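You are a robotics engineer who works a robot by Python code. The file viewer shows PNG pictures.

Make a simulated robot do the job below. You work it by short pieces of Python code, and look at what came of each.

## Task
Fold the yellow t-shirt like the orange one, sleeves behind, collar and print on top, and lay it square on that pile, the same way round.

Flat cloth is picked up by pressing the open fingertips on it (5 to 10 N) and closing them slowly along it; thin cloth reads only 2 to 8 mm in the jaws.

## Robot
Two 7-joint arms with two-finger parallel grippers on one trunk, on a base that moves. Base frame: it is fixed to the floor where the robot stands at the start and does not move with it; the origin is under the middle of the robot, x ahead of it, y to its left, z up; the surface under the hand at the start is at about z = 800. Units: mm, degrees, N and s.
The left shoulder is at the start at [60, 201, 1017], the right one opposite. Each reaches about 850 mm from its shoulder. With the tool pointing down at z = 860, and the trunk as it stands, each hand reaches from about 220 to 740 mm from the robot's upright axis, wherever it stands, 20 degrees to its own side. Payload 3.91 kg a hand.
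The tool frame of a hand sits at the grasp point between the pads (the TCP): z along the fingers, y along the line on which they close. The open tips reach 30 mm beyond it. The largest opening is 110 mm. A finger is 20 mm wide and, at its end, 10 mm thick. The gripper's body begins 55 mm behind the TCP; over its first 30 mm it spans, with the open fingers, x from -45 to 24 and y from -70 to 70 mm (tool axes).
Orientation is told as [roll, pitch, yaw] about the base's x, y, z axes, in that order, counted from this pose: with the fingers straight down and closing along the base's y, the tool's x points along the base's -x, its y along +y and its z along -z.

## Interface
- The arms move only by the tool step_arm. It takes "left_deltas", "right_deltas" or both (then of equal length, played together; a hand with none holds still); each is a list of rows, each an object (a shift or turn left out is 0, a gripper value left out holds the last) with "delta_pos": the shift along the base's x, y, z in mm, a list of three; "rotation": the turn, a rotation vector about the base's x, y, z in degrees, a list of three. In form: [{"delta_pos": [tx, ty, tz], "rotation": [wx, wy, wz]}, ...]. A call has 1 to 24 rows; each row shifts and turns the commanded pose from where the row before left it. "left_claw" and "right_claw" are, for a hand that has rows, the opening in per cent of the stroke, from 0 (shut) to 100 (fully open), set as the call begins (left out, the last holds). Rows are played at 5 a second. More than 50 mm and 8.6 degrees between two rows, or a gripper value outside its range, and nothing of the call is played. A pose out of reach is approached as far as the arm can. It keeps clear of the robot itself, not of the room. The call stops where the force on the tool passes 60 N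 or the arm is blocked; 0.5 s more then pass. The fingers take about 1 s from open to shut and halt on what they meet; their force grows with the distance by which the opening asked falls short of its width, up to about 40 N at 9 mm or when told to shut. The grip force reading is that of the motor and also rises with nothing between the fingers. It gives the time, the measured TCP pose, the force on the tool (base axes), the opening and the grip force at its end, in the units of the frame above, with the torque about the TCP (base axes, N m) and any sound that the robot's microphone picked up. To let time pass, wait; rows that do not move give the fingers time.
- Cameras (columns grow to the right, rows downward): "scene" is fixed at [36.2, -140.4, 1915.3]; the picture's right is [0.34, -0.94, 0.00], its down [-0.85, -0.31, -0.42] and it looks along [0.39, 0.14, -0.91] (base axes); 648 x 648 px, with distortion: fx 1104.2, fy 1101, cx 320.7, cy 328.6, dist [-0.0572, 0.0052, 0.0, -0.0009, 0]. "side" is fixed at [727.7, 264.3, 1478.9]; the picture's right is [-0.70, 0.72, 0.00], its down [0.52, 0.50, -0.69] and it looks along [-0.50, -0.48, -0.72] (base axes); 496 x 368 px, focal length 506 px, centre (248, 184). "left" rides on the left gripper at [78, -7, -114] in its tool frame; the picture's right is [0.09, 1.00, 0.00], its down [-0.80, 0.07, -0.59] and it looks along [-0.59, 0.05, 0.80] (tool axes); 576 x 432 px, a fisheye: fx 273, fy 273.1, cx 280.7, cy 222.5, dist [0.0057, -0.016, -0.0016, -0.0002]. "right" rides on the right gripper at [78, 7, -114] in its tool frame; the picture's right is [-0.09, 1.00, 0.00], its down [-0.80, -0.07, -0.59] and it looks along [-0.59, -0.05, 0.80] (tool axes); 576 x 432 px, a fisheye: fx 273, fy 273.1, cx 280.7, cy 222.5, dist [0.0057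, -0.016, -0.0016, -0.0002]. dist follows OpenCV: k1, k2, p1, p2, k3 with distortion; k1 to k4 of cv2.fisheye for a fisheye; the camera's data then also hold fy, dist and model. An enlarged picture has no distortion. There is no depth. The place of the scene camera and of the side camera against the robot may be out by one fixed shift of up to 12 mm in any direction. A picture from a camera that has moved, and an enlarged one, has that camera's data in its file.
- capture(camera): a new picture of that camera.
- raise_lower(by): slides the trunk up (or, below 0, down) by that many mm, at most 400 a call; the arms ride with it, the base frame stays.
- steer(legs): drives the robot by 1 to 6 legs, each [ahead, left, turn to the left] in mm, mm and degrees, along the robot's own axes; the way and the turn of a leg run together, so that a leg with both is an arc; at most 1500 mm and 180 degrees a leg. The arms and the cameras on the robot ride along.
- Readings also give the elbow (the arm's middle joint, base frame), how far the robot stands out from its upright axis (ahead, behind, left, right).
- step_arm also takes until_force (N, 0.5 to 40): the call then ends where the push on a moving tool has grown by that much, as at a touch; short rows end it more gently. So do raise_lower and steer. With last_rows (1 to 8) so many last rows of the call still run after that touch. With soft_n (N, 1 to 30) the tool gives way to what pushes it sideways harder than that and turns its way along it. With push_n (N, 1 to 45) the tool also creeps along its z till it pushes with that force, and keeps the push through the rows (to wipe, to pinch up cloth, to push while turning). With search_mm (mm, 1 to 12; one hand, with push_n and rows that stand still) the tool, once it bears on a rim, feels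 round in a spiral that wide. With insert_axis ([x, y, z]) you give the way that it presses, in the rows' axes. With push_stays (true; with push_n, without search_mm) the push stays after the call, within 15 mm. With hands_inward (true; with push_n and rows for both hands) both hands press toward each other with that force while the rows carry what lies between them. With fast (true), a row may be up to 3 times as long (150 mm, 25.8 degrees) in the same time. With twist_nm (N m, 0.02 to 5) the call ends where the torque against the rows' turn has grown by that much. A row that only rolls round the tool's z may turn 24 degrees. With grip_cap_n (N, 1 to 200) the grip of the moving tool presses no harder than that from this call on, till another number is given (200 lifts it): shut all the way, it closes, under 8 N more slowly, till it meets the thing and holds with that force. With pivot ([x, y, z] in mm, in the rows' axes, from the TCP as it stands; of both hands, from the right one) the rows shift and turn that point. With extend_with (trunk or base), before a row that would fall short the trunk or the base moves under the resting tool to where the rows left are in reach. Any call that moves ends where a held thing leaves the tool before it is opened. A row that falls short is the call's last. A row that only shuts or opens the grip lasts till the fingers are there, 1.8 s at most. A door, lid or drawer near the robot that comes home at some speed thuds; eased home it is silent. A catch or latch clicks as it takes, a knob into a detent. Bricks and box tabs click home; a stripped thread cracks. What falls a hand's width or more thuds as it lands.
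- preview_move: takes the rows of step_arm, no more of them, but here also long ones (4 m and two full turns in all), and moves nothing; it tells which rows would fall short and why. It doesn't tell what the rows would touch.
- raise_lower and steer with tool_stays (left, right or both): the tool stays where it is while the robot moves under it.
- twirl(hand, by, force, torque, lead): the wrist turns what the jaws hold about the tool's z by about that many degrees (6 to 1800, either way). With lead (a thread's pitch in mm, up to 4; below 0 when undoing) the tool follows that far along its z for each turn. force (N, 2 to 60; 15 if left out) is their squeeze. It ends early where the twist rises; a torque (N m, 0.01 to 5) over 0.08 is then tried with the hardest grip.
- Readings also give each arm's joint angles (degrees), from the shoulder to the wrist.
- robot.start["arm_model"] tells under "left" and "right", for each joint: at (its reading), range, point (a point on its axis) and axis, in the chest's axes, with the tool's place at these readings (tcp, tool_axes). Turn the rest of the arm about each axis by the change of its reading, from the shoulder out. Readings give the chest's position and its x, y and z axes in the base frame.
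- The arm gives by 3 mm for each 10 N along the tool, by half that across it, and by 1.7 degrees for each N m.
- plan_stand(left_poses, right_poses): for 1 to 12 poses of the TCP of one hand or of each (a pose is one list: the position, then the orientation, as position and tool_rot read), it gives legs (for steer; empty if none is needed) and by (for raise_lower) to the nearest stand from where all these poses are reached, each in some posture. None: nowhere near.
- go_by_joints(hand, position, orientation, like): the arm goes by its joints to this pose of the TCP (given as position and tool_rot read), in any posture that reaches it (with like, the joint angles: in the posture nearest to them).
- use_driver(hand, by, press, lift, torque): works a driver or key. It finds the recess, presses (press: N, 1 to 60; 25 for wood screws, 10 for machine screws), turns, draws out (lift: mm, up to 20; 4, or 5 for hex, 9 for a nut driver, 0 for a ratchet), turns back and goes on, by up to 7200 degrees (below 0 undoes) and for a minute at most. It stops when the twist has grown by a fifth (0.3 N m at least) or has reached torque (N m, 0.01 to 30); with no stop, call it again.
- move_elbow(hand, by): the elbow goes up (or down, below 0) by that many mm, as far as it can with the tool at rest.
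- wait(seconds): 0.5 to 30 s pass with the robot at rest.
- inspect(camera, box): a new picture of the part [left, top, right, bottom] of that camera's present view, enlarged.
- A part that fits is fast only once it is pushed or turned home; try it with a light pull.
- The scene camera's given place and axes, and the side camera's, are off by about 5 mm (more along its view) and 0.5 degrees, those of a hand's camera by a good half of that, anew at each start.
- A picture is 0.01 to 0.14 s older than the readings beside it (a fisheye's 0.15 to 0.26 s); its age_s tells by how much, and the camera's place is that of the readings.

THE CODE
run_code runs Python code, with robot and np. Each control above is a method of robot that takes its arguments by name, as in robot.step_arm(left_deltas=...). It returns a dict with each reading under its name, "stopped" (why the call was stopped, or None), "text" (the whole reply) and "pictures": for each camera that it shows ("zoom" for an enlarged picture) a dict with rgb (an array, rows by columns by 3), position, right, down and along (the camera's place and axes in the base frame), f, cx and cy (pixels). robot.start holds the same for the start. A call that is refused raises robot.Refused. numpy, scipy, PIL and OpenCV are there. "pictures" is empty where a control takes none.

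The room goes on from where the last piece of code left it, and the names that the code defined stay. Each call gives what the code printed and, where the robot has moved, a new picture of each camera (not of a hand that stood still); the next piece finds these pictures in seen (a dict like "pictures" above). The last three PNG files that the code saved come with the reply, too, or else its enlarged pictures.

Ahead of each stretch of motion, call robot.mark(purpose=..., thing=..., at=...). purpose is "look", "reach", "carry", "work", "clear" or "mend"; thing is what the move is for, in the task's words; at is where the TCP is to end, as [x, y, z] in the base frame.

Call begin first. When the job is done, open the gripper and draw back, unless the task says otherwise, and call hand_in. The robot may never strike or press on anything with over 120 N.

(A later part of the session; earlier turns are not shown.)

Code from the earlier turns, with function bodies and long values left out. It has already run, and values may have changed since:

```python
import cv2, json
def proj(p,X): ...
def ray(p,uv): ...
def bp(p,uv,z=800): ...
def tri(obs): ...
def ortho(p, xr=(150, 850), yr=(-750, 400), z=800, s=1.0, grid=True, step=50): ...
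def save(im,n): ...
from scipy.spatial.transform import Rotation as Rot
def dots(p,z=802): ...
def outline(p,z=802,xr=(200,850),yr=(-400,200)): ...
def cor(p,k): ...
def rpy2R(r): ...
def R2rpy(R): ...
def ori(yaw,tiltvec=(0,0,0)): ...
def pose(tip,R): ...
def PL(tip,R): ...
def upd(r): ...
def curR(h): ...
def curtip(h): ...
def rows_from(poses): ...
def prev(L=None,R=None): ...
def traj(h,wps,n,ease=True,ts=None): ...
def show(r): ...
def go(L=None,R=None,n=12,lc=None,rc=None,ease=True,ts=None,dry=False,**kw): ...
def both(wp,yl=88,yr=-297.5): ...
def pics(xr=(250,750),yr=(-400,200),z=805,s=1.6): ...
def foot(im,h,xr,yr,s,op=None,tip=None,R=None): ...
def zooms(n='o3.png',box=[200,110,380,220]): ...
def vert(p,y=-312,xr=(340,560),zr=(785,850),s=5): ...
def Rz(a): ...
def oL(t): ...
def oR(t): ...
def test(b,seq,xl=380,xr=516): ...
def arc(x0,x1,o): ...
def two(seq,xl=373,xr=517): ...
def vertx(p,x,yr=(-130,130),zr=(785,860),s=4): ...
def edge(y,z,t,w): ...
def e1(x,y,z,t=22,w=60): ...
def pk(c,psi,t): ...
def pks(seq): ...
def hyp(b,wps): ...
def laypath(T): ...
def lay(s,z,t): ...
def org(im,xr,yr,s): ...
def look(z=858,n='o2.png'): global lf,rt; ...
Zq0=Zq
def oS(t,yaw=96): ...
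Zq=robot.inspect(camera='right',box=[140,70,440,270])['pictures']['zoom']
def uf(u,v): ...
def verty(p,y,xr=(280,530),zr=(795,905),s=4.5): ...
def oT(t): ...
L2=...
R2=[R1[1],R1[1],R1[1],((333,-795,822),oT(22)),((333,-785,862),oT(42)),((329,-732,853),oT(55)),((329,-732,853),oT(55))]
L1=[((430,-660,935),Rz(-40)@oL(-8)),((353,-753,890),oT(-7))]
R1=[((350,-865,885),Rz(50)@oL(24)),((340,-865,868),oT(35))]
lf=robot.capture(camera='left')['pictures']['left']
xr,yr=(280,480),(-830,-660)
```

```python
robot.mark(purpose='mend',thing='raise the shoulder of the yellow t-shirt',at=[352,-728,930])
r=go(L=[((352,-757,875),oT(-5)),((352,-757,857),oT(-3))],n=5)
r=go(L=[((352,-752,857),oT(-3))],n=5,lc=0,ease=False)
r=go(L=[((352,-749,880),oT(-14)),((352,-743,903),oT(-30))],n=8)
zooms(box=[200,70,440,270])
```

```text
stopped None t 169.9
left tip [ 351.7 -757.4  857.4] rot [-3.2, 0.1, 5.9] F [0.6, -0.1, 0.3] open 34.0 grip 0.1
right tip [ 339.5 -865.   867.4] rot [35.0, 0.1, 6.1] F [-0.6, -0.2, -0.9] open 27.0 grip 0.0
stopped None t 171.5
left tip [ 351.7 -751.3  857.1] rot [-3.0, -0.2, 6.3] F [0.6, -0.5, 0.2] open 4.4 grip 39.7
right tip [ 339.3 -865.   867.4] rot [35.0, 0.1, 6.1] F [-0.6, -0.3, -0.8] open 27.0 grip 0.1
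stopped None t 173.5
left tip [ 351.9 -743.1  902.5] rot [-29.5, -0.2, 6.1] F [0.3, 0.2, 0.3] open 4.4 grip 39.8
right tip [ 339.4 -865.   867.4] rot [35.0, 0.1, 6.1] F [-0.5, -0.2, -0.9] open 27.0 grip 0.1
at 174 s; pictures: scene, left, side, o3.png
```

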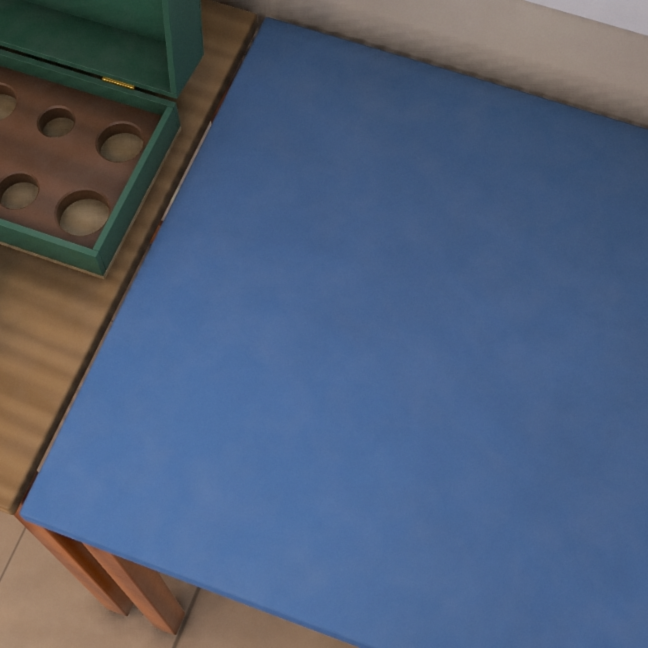

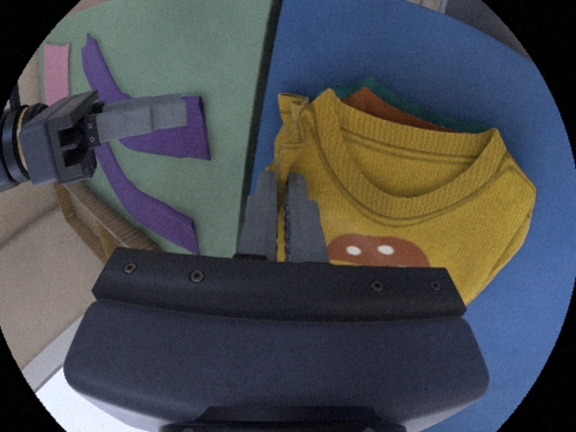

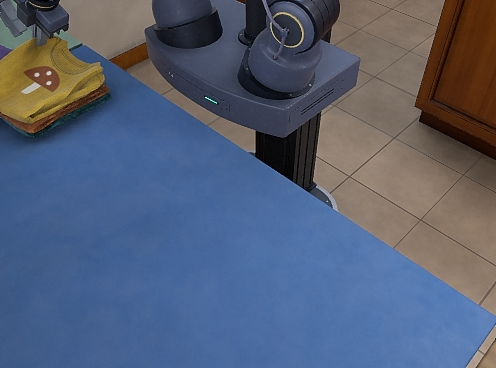

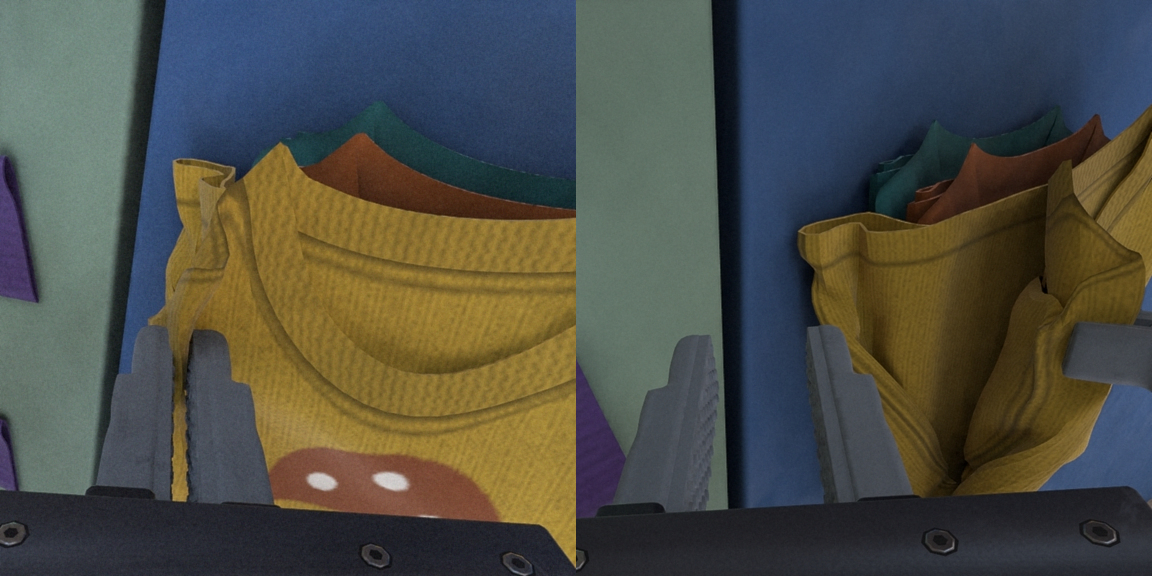

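```python
Zl=robot.inspect(camera='left',box=[200,70,440,270])['pictures']['zoom']; Zq=robot.inspect(camera='right',box=[200,70,440,270])['pictures']['zoom']
for n,a,b in [('corner',(174,160),(222,235)),('stitch',(177,200),(232,262)),('innerend',(233,180),(287,226))]:
    X,e=tri([(Zl,a),(Zq,b)]); print(n,X.round(1),np.round(e,1))
robot.mark(purpose='mend',thing='loose flap edge of the yellow t-shirt',at=[335,-803,850])
Rw=[((336,-808,856),oT(27)),((334,-793,823),oT(22))]
go(R=Rw,n=9,dry=True)
r=go(R=Rw,n=9)
Zq=robot.inspect(camera='right',box=[200,90,400,250])['pictures']['zoom']; save(cv2.resize(Zq['rgb'],None,fx=1.6,fy=1.6,interpolation=cv2.INTER_CUBIC),'o3.png')
```

```text
corner [ 322.3 -802.8  810.8] [0.1 0.1]
stitch [ 335.8 -797.2  812. ] [1.4 1.4]
innerend [ 321.  -771.3  817.3] [0.5 0.5]
max step [(np.float64(13.2), np.float64(1.8))]
every row is in reach
stopped None t 176.3
left tip [ 352.3 -743.2  902.2] rot [-29.7, -0.2, 6.1] F [0.6, 0.1, 0.1] open 4.4 grip 40.0
right tip [ 333.6 -793.1  822.5] rot [22.3, -0.1, 6.1] F [-0.6, 0.2, -0.5] open 27.0 grip 0.2
at 176 s; pictures: scene, right, side, o3.png
```

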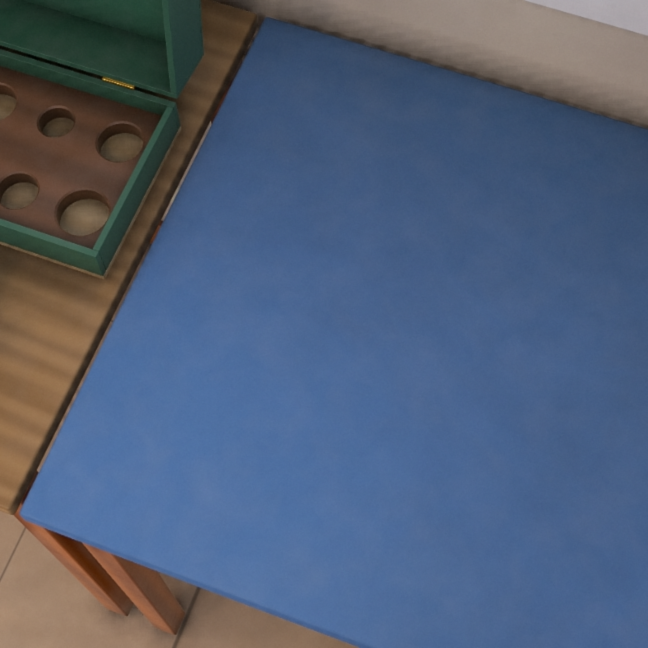

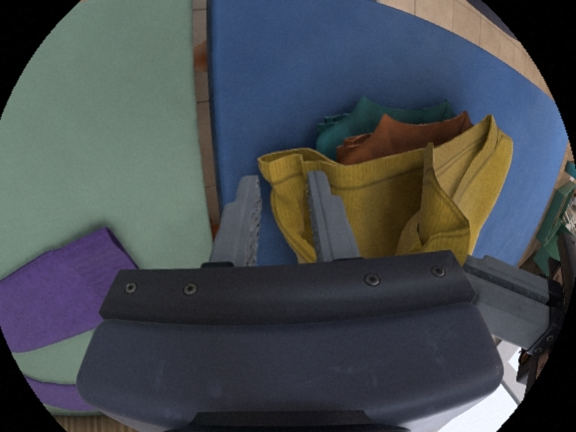

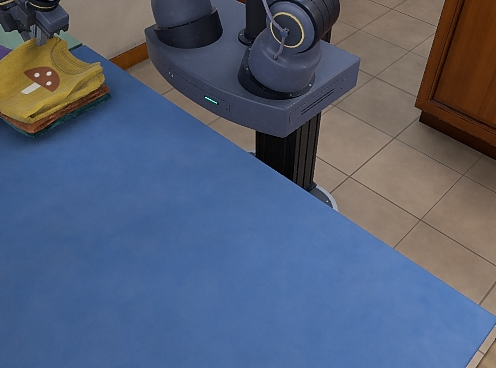

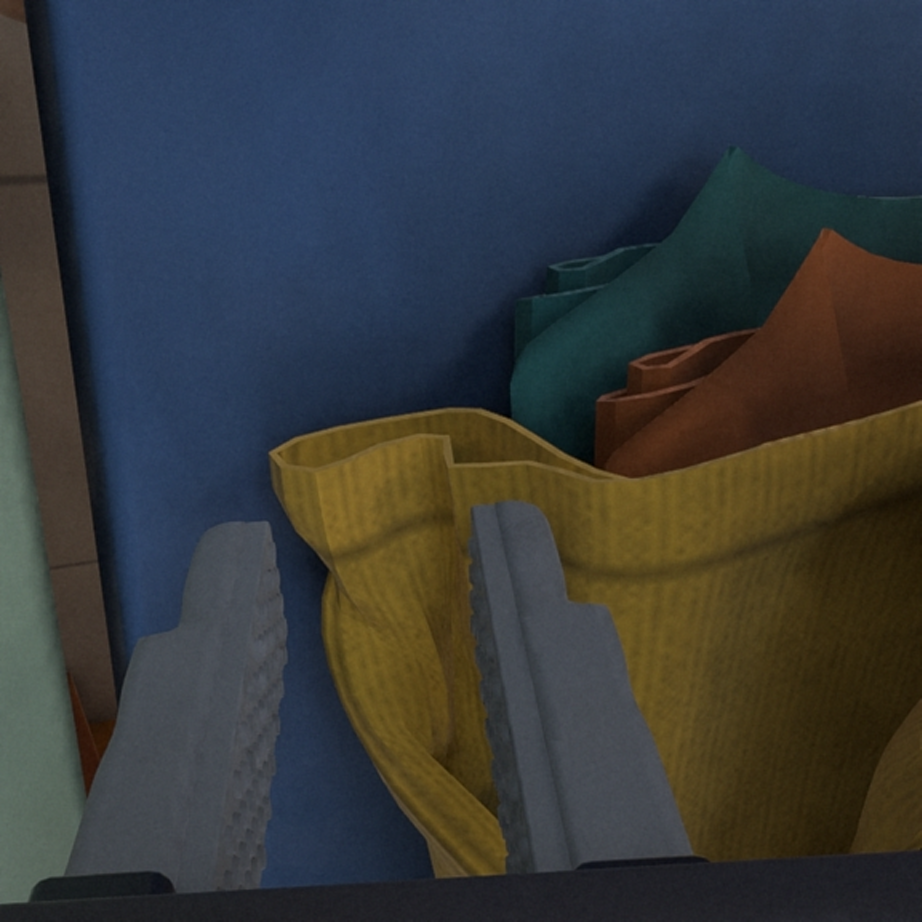

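```python
rt=robot.capture(camera='right')['pictures']['right']; rprev=seen['right']
for n,a,b in [('corner',(174,160),(272,452)),('stitch',(178,201),(328,563)),('innerend',(233,180),(449,437)),('bottom',(236,167),(483,410))]:
    X,e=tri([(Zl,a),(Zq,np.array(b)/1.6)]); print(n,X.round(1),np.round(e,1))
for z in (810,816,822,828):
    print(z,[bp(Zq,np.array(b)/1.6,z)[:2].round().tolist() for b in [(272,452),(328,563),(449,437),(323,620),(400,800),(450,600)]])
```

```text
corner [ 320.8 -802.4  810.6] [1.4 1.4]
stitch [ 336.5 -795.3  815.1] [0. 0.]
innerend [ 321.4 -773.5  811.1] [0.7 0.7]
bottom [ 315.2 -771.2  817.1] [0.5 0.5]
810 [[320.0, -802.0], [339.0, -793.0], [321.0, -773.0], [350.0, -794.0], [392.0, -779.0], [350.0, -771.0]]
816 [[317.0, -804.0], [336.0, -796.0], [319.0, -776.0], [346.0, -797.0], [387.0, -782.0], [347.0, -774.0]]
822 [[315.0, -806.0], [333.0, -798.0], [316.0, -779.0], [342.0, -799.0], [382.0, -785.0], [343.0, -777.0]]
828 [[312.0, -808.0], [330.0, -800.0], [314.0, -782.0], [339.0, -801.0], [376.0, -787.0], [339.0, -780.0]]
at 176 s; pictures: none, as the robot has not moved
```

```python
robot.mark(purpose='mend',thing='grip the loose flap edge of the yellow t-shirt',at=[344,-804,834])
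r=go(R=[((342,-790,811.5),oT(26))],n=4)
r=go(R=[((342,-790,809.5),oT(26))],n=2,rc=14,ease=False)
r=go(R=[((342,-790,807),oT(26))],n=3,rc=0,ease=False)
Zq=robot.inspect(camera='right',box=[200,90,400,250])['pictures']['zoom']; save(cv2.resize(Zq['rgb'],None,fx=1.6,fy=1.6,interpolation=cv2.INTER_CUBIC),'o3.png')
```

```text
stopped None t 177.4
left tip [ 352.3 -743.2  902.2] rot [-29.7, -0.2, 6.1] F [0.6, 0.1, 0.0] open 4.4 grip 39.6
right tip [ 341.8 -790.1  812. ] rot [25.8, 0.2, 6.0] F [-0.4, 0.0, -0.3] open 27.0 grip 0.1
stopped None t 178.4
left tip [ 352.2 -743.1  902.3] rot [-29.7, -0.2, 6.1] F [0.5, 0.0, 0.0] open 4.4 grip 40.4
right tip [ 342.4 -789.5  809.8] rot [26.0, -0.3, 6.0] F [-0.6, 0.0, -0.5] open 15.2 grip 0.0
stopped None t 179.6
left tip [ 352.2 -743.   902.3] rot [-29.7, -0.2, 6.1] F [0.5, 0.0, 0.1] open 4.4 grip 40.0
right tip [ 341.8 -789.8  807.1] rot [26.1, 0.4, 6.1] F [-0.6, 0.4, 0.9] open 2.2 grip 40.4
at 180 s; pictures: scene, right, side, o3.png
```

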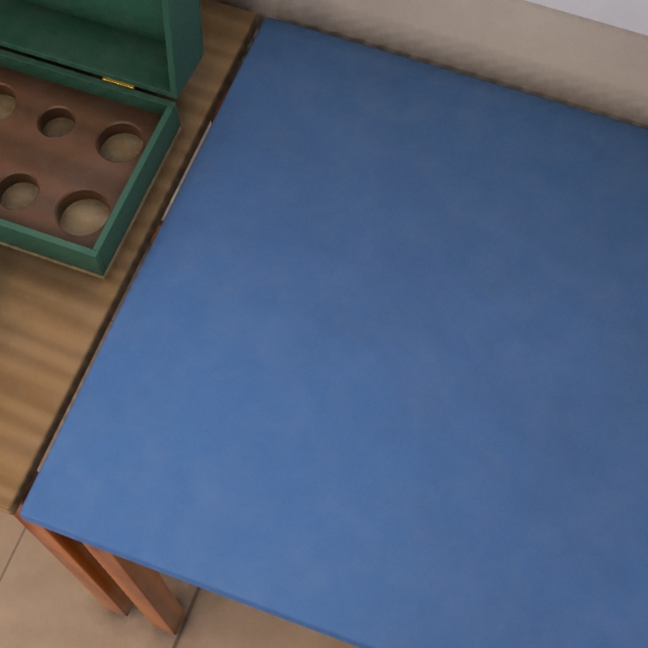

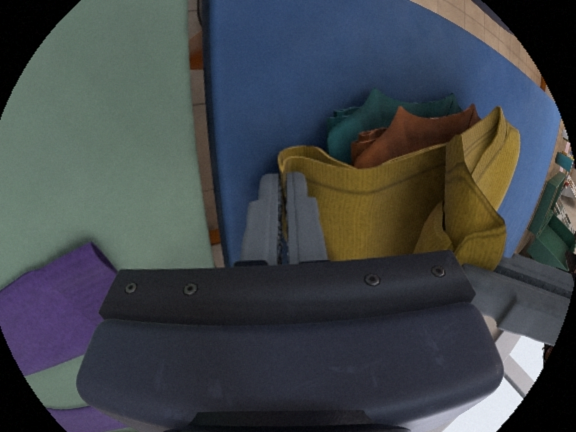

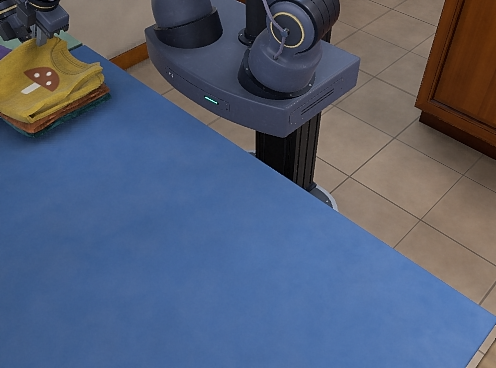

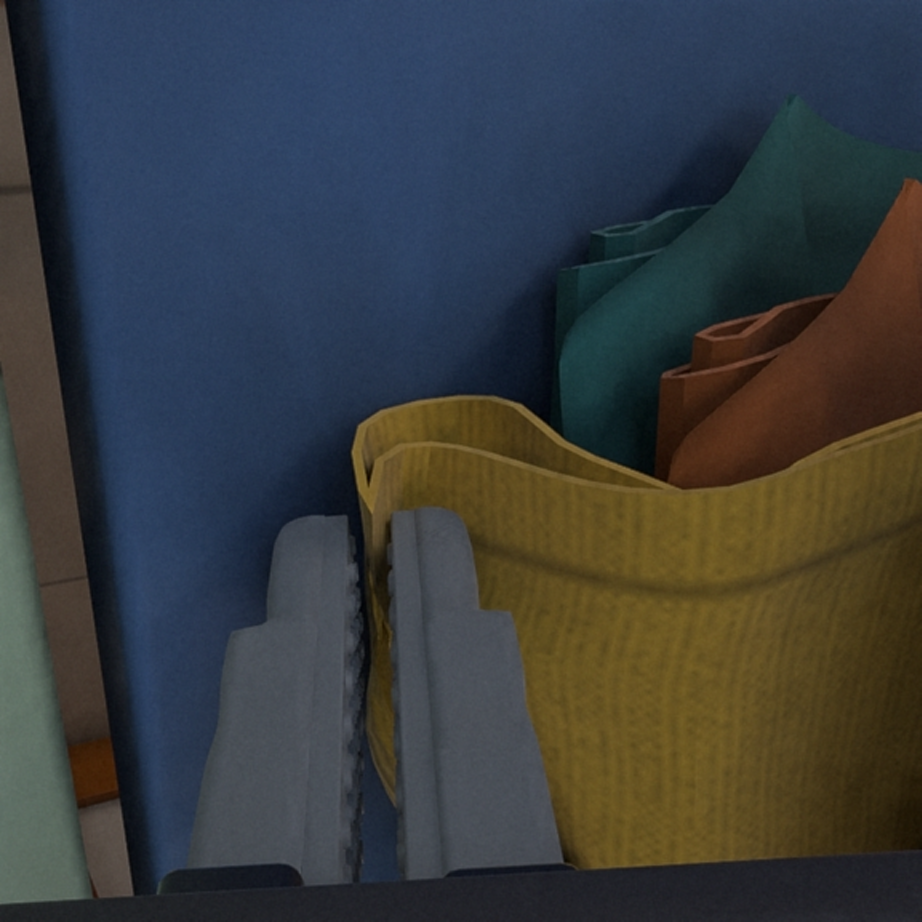

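```python
robot.mark(purpose='mend',thing='fold the loose flap of the yellow t-shirt back in',at=[338,-757,870])
Rw=[((340,-792,832),oT(32)),((338,-783,860),oT(44)),((337,-757,866),oT(53)),((335,-730,853),oT(57))]
go(R=Rw,n=14,dry=True)
r=go(R=Rw,n=14)
zooms(box=[170,70,440,270])
```

```text
max step [(np.float64(8.9), np.float64(3.1))]
every row is in reach
stopped None t 182.9
left tip [ 351.9 -743.3  902.4] rot [-29.7, -0.2, 6.0] F [0.5, 0.0, 0.1] open 4.4 grip 39.9
right tip [ 335.1 -732.   855.3] rot [57.0, -0.4, 5.7] F [-0.4, -2.3, 5.2] open 2.2 grip 39.9
at 183 s; pictures: scene, right, side, o3.png
```

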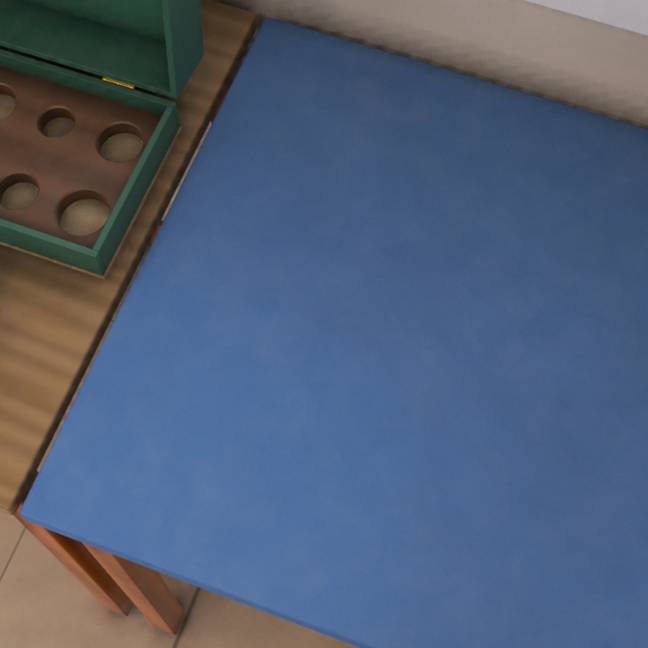

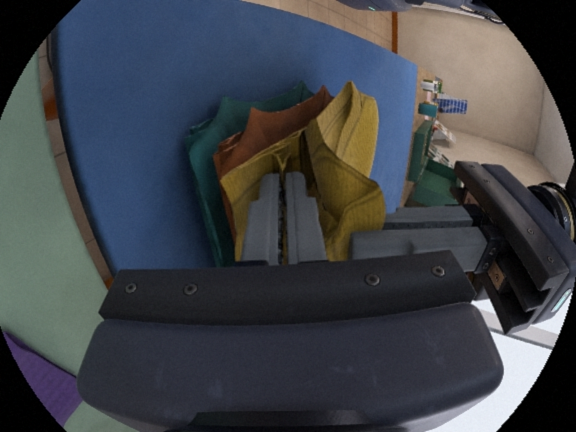

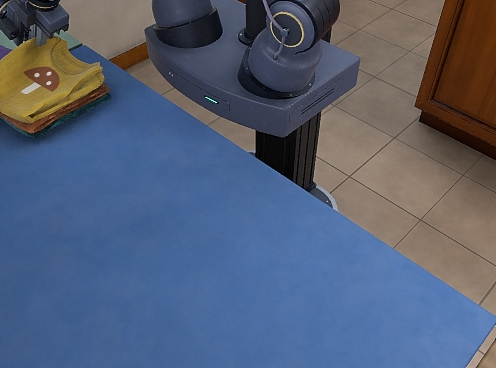

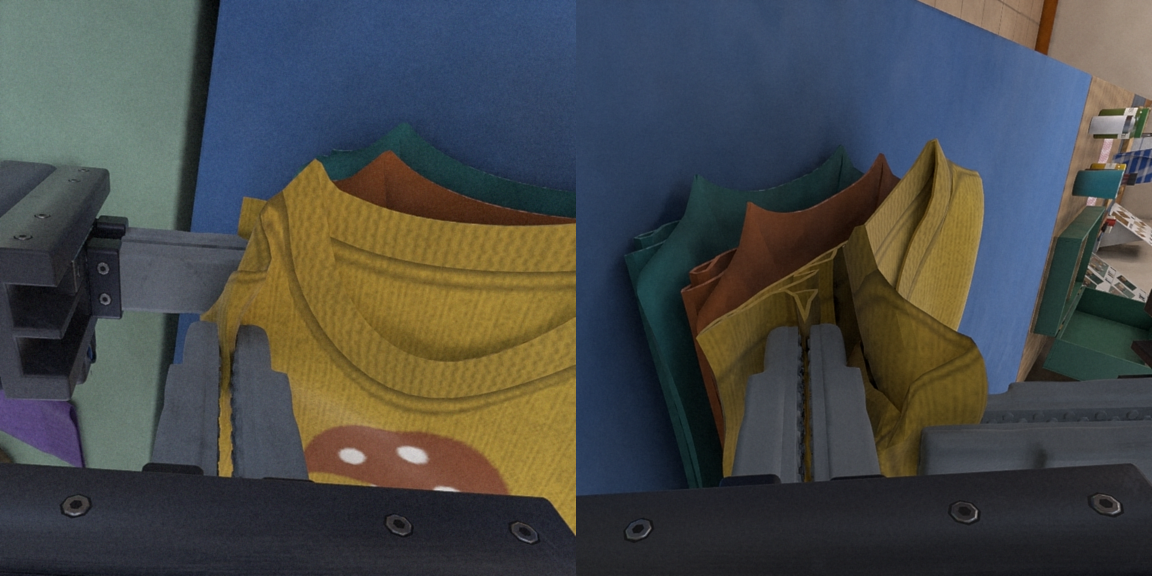

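```python
Zl=robot.inspect(camera='left',box=[170,70,440,270])['pictures']['zoom']; Zq=robot.inspect(camera='right',box=[170,70,440,270])['pictures']['zoom']
X,e=tri([(Zl,(243,198)),(Zq,(121,333))]); print('flap fold at hem',X.round(1),np.round(e,1))
LA=[((352,-748,893),oT(-31))]; RA=[((328,-729.5,861.5),oT(57))]
LB=[((352,-751,886),oT(-31)),((352,-754,874),oT(-22)),((352,-755,863),oT(-8))]
RB=[((298,-735,863),oT(57)),((282,-775,874),oT(55)),((285,-835,895),oT(45))]
prev(LA+LB,RA+RB)
rowsL=traj('left',LA+LB,16,True,[.15,.45,.72,1]); rowsR=traj('right',RA+RB,16,True,[.15,.45,.72,1])
pv=robot.preview_move(left_deltas=rowsL,right_deltas=rowsR)['text']; print(pv)
if 'every row is in reach' in pv:
    robot.mark(purpose='mend',thing='lay the shoulder of the yellow t-shirt back on the tucked flap',at=[352,-751,893])
    r=go(LA,RA,n=4,rc=12,ease=False)
    r=go(LB,RB,n=12,ts=[.36,.68,1])
    zooms(box=[170,70,440,270])
```

```text
flap fold at hem [ 317.2 -771.6  848.1] [0.5 0.5]
every row is in reach
every row is in reach
stopped None t 184.2
left tip [ 351.  -745.9  898.9] rot [-31.2, 0.5, 5.7] F [-5.1, 8.5, 13.5] open 4.4 grip 40.3
right tip [ 330.8 -730.6  858.6] rot [57.1, 0.2, 5.2] F [8.6, -8.9, -6.0] open 10.4 grip 0.1
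stopped None t 187.1
left tip [ 353.3 -756.   857.4] rot [-7.8, -0.3, 6.0] F [-0.2, 0.0, 0.7] open 4.4 grip 40.0
right tip [ 282.3 -832.9  895.8] rot [44.6, 0.5, 6.7] F [-0.6, -0.1, -1.1] open 13.3 grip 0.0
at 187 s; pictures: scene, right, left, side, o3.png
```

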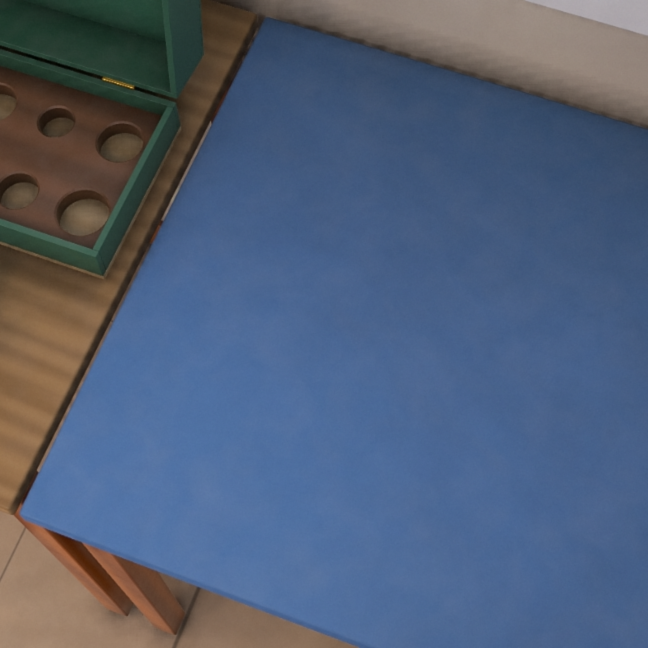

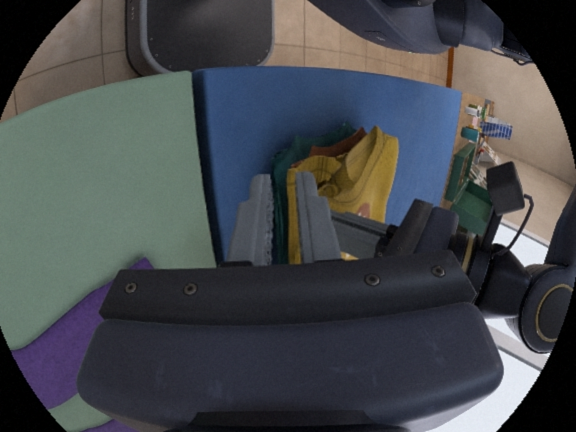

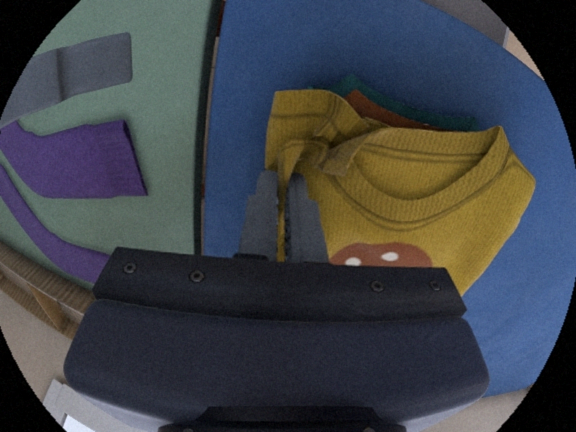

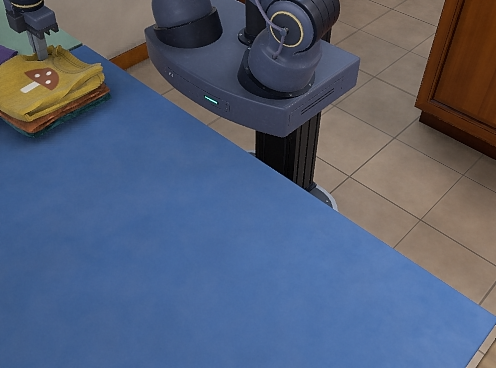

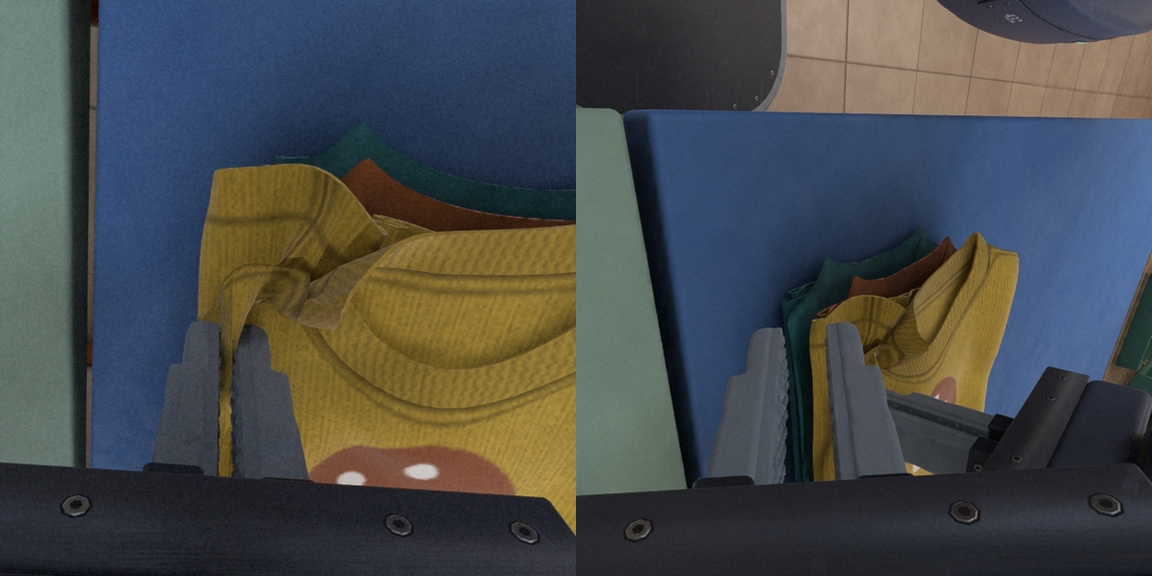

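```python
Za=cor(robot.inspect(camera='side',box=[20,30,120,105])['pictures']['zoom'],'side'); save(cv2.resize(Za['rgb'],None,fx=2,fy=2,interpolation=cv2.INTER_CUBIC),'o1.png')
Zl=robot.inspect(camera='left',box=[255,75,415,215])['pictures']['zoom']; save(cv2.resize(Zl['rgb'],None,fx=1.6,fy=1.6,interpolation=cv2.INTER_CUBIC),'o2.png')
Zq=robot.inspect(camera='right',box=[275,115,405,235])['pictures']['zoom']; save(cv2.resize(Zq['rgb'],None,fx=1.6,fy=1.6,interpolation=cv2.INTER_CUBIC),'o3.png')
```

```text
at 187 s; pictures: o1.png, o2.png, o3.png
```

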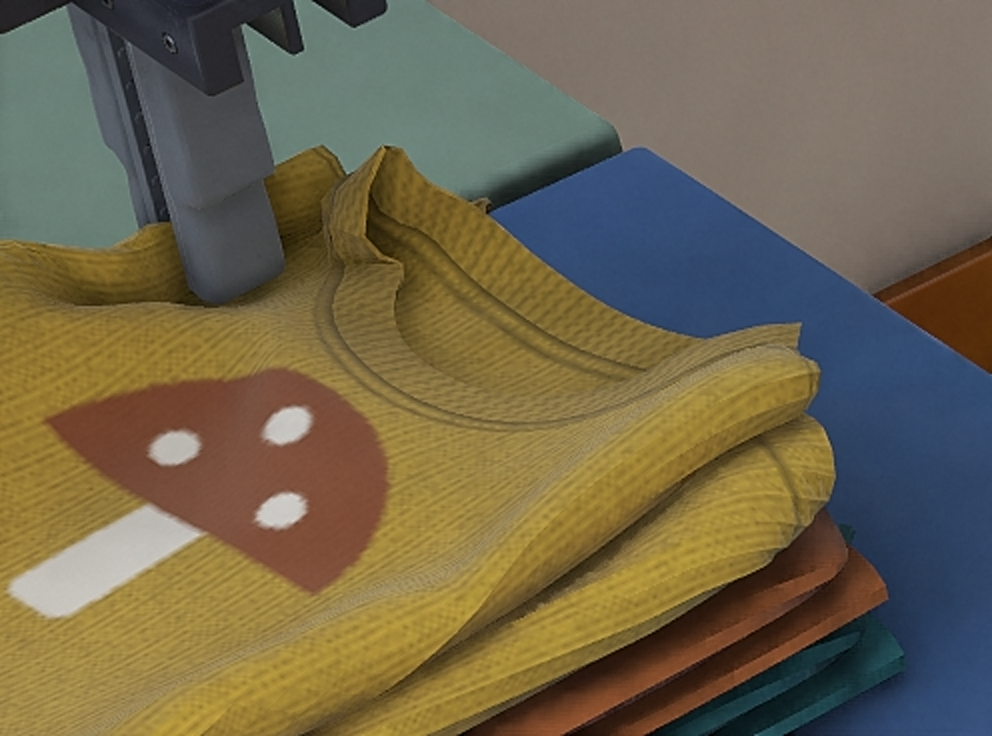

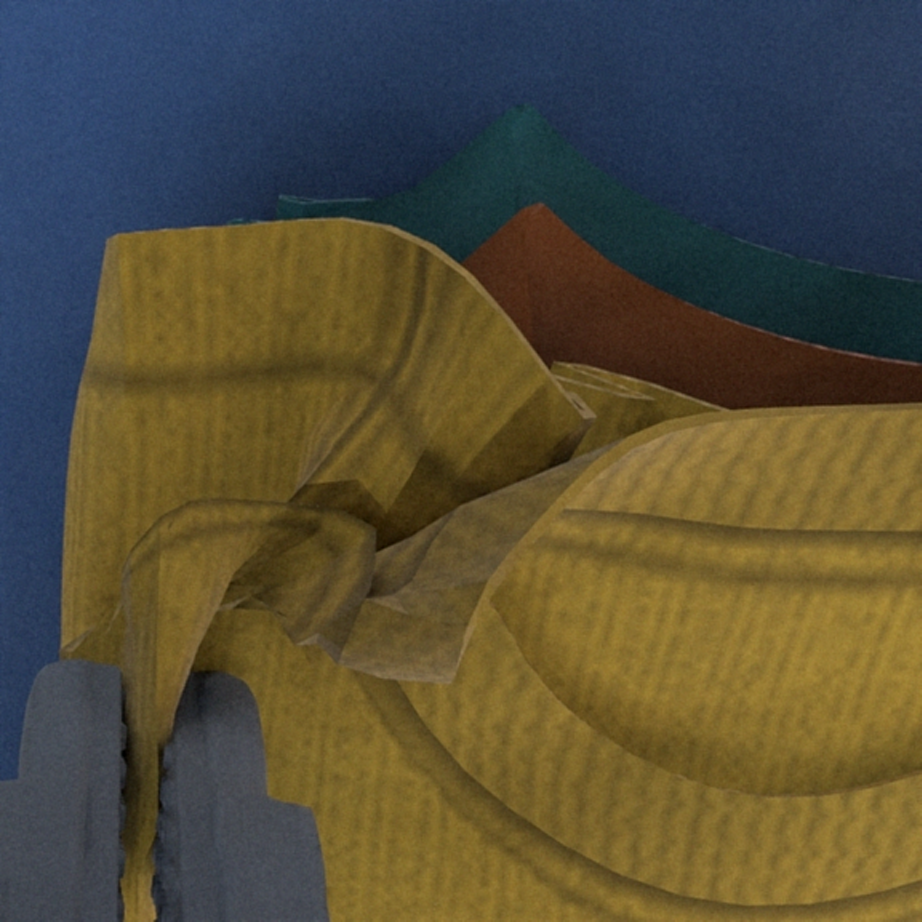

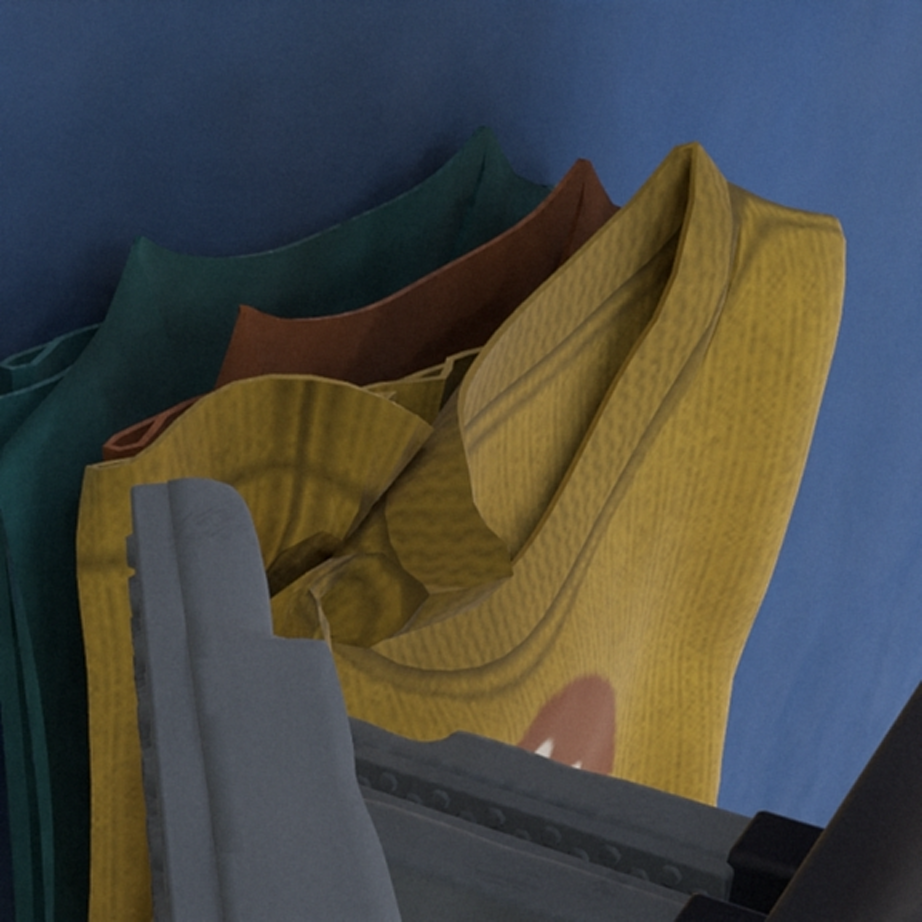

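```python
robot.mark(purpose='mend',thing='collar of the yellow t-shirt',at=[346,-755,908])
r=go(L=[((349,-758,879),Rot.from_rotvec(np.radians([0,-8,0])).as_matrix()@oT(-5))],n=6)
Za=cor(robot.inspect(camera='side',box=[20,30,120,105])['pictures']['zoom'],'side'); save(cv2.resize(Za['rgb'],None,fx=2,fy=2,interpolation=cv2.INTER_CUBIC),'o1.png')
Zl=robot.inspect(camera='left',box=[245,65,415,215])['pictures']['zoom']; Zq=robot.inspect(camera='right',box=[275,115,405,235])['pictures']['zoom']
save(cv2.resize(np.hstack([Zl['rgb'],Zq['rgb']]),None,fx=1.3,fy=1.3,interpolation=cv2.INTER_CUBIC),'o3.png')
```

```text
stopped None t 188.6
left tip [ 348.9 -759.1  879.2] rot [-6.3, -7.7, 5.9] F [0.6, 0.0, 0.2] open 4.1 grip 39.9
right tip [ 282.4 -832.6  895.7] rot [44.6, 0.5, 6.7] F [-0.5, -0.1, -1.2] open 13.3 grip 0.1
at 189 s; pictures: scene, left, side, o1.png, o3.png
```

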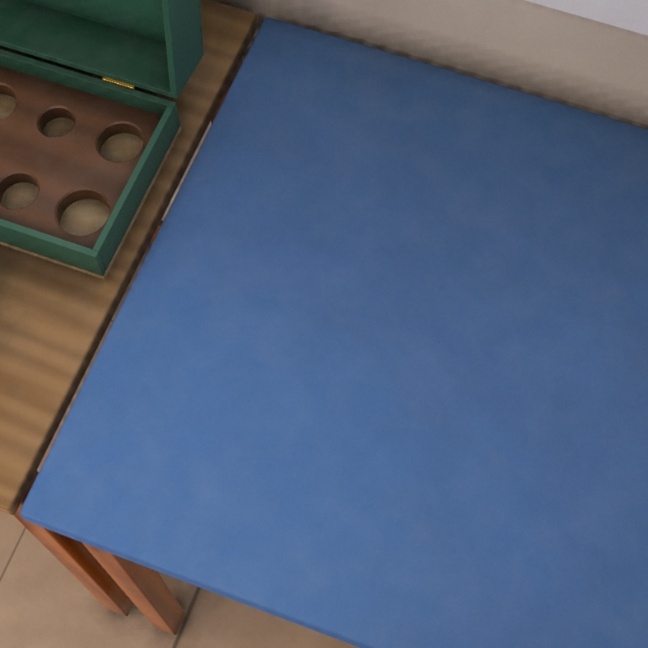

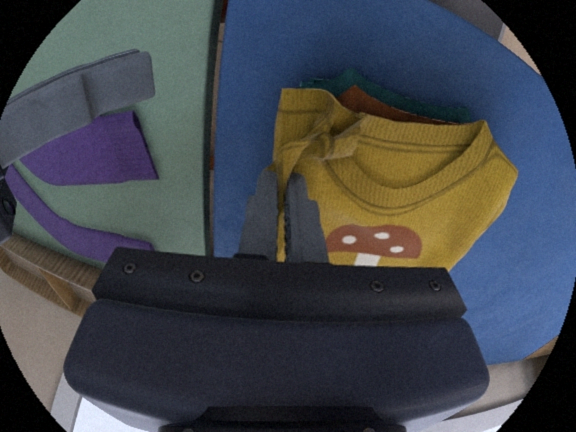

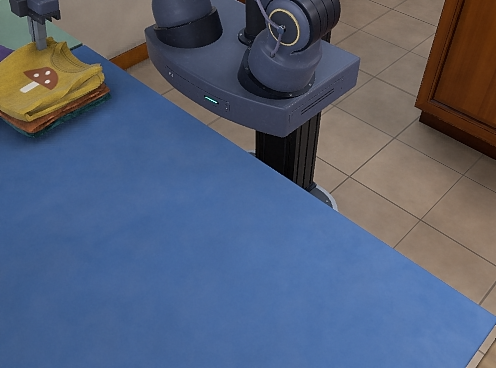

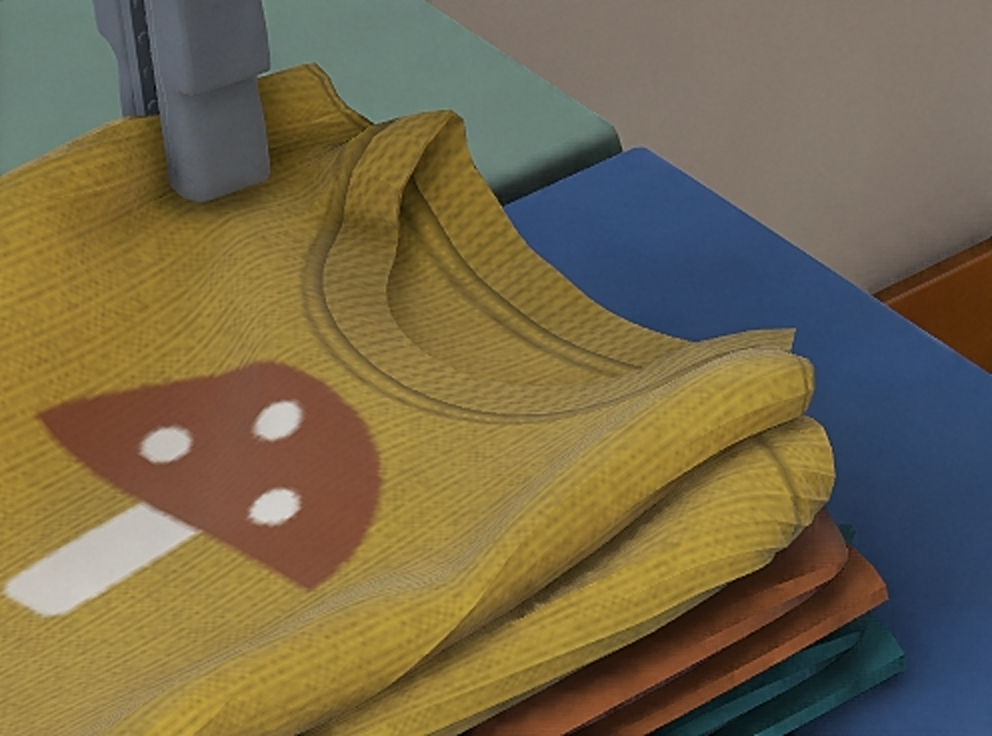

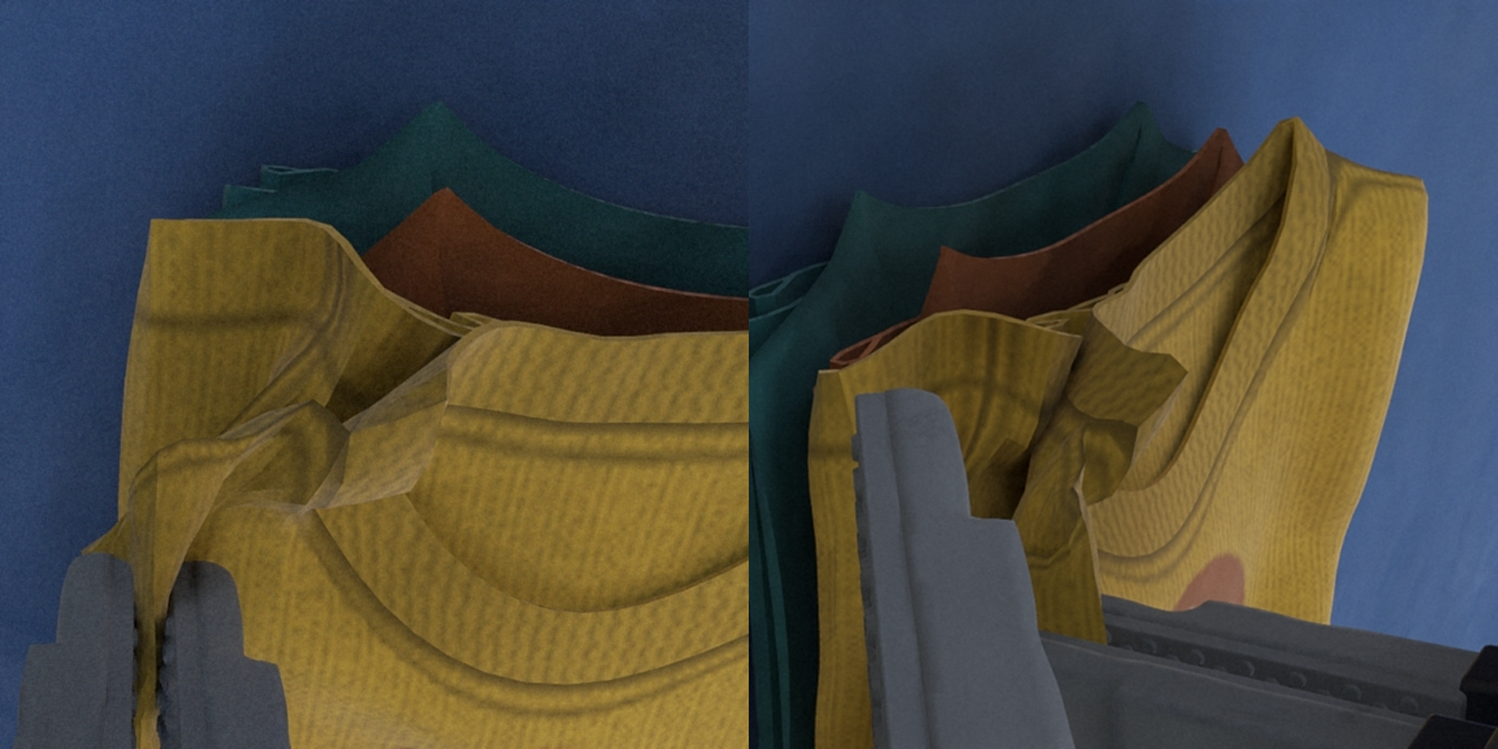

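```python
robot.mark(purpose='clear',thing='yellow t-shirt',at=[345,-755,945])
Rp=Rot.from_rotvec(np.radians([0,-8,0])).as_matrix()
r=go(L=[((348,-760,872),Rp@oT(-3))],n=4,lc=28,ease=False)
r=go(L=[((347,-758,918),Rp@oT(-3))],n=5)
Za=cor(robot.inspect(camera='side',box=[20,30,120,105])['pictures']['zoom'],'side'); save(cv2.resize(Za['rgb'],None,fx=2,fy=2,interpolation=cv2.INTER_CUBIC),'o1.png')
Zl=robot.inspect(camera='left',box=[245,65,415,215])['pictures']['zoom']; Zq=robot.inspect(camera='right',box=[275,115,405,235])['pictures']['zoom']
save(cv2.resize(np.hstack([Zl['rgb'],Zq['rgb']]),None,fx=1.3,fy=1.3,interpolation=cv2.INTER_CUBIC),'o3.png')
```

```text
stopped None t 189.7
left tip [ 347.7 -759.9  870.8] rot [-3.4, -7.9, 6.0] F [0.4, -0.1, 0.3] open 31.1 grip 0.1
right tip [ 282.5 -832.7  895.6] rot [44.6, 0.5, 6.7] F [-0.5, 0.0, -1.2] open 13.3 grip 0.0
stopped None t 191.1
left tip [ 347.6 -757.9  918.4] rot [-3.9, -8.1, 6.0] F [0.4, 0.5, 0.1] open 31.1 grip 0.0
right tip [ 282.5 -832.7  895.7] rot [44.6, 0.5, 6.7] F [-0.3, 0.0, -1.1] open 13.3 grip 0.0
at 191 s; pictures: scene, left, side, o1.png, o3.png
```

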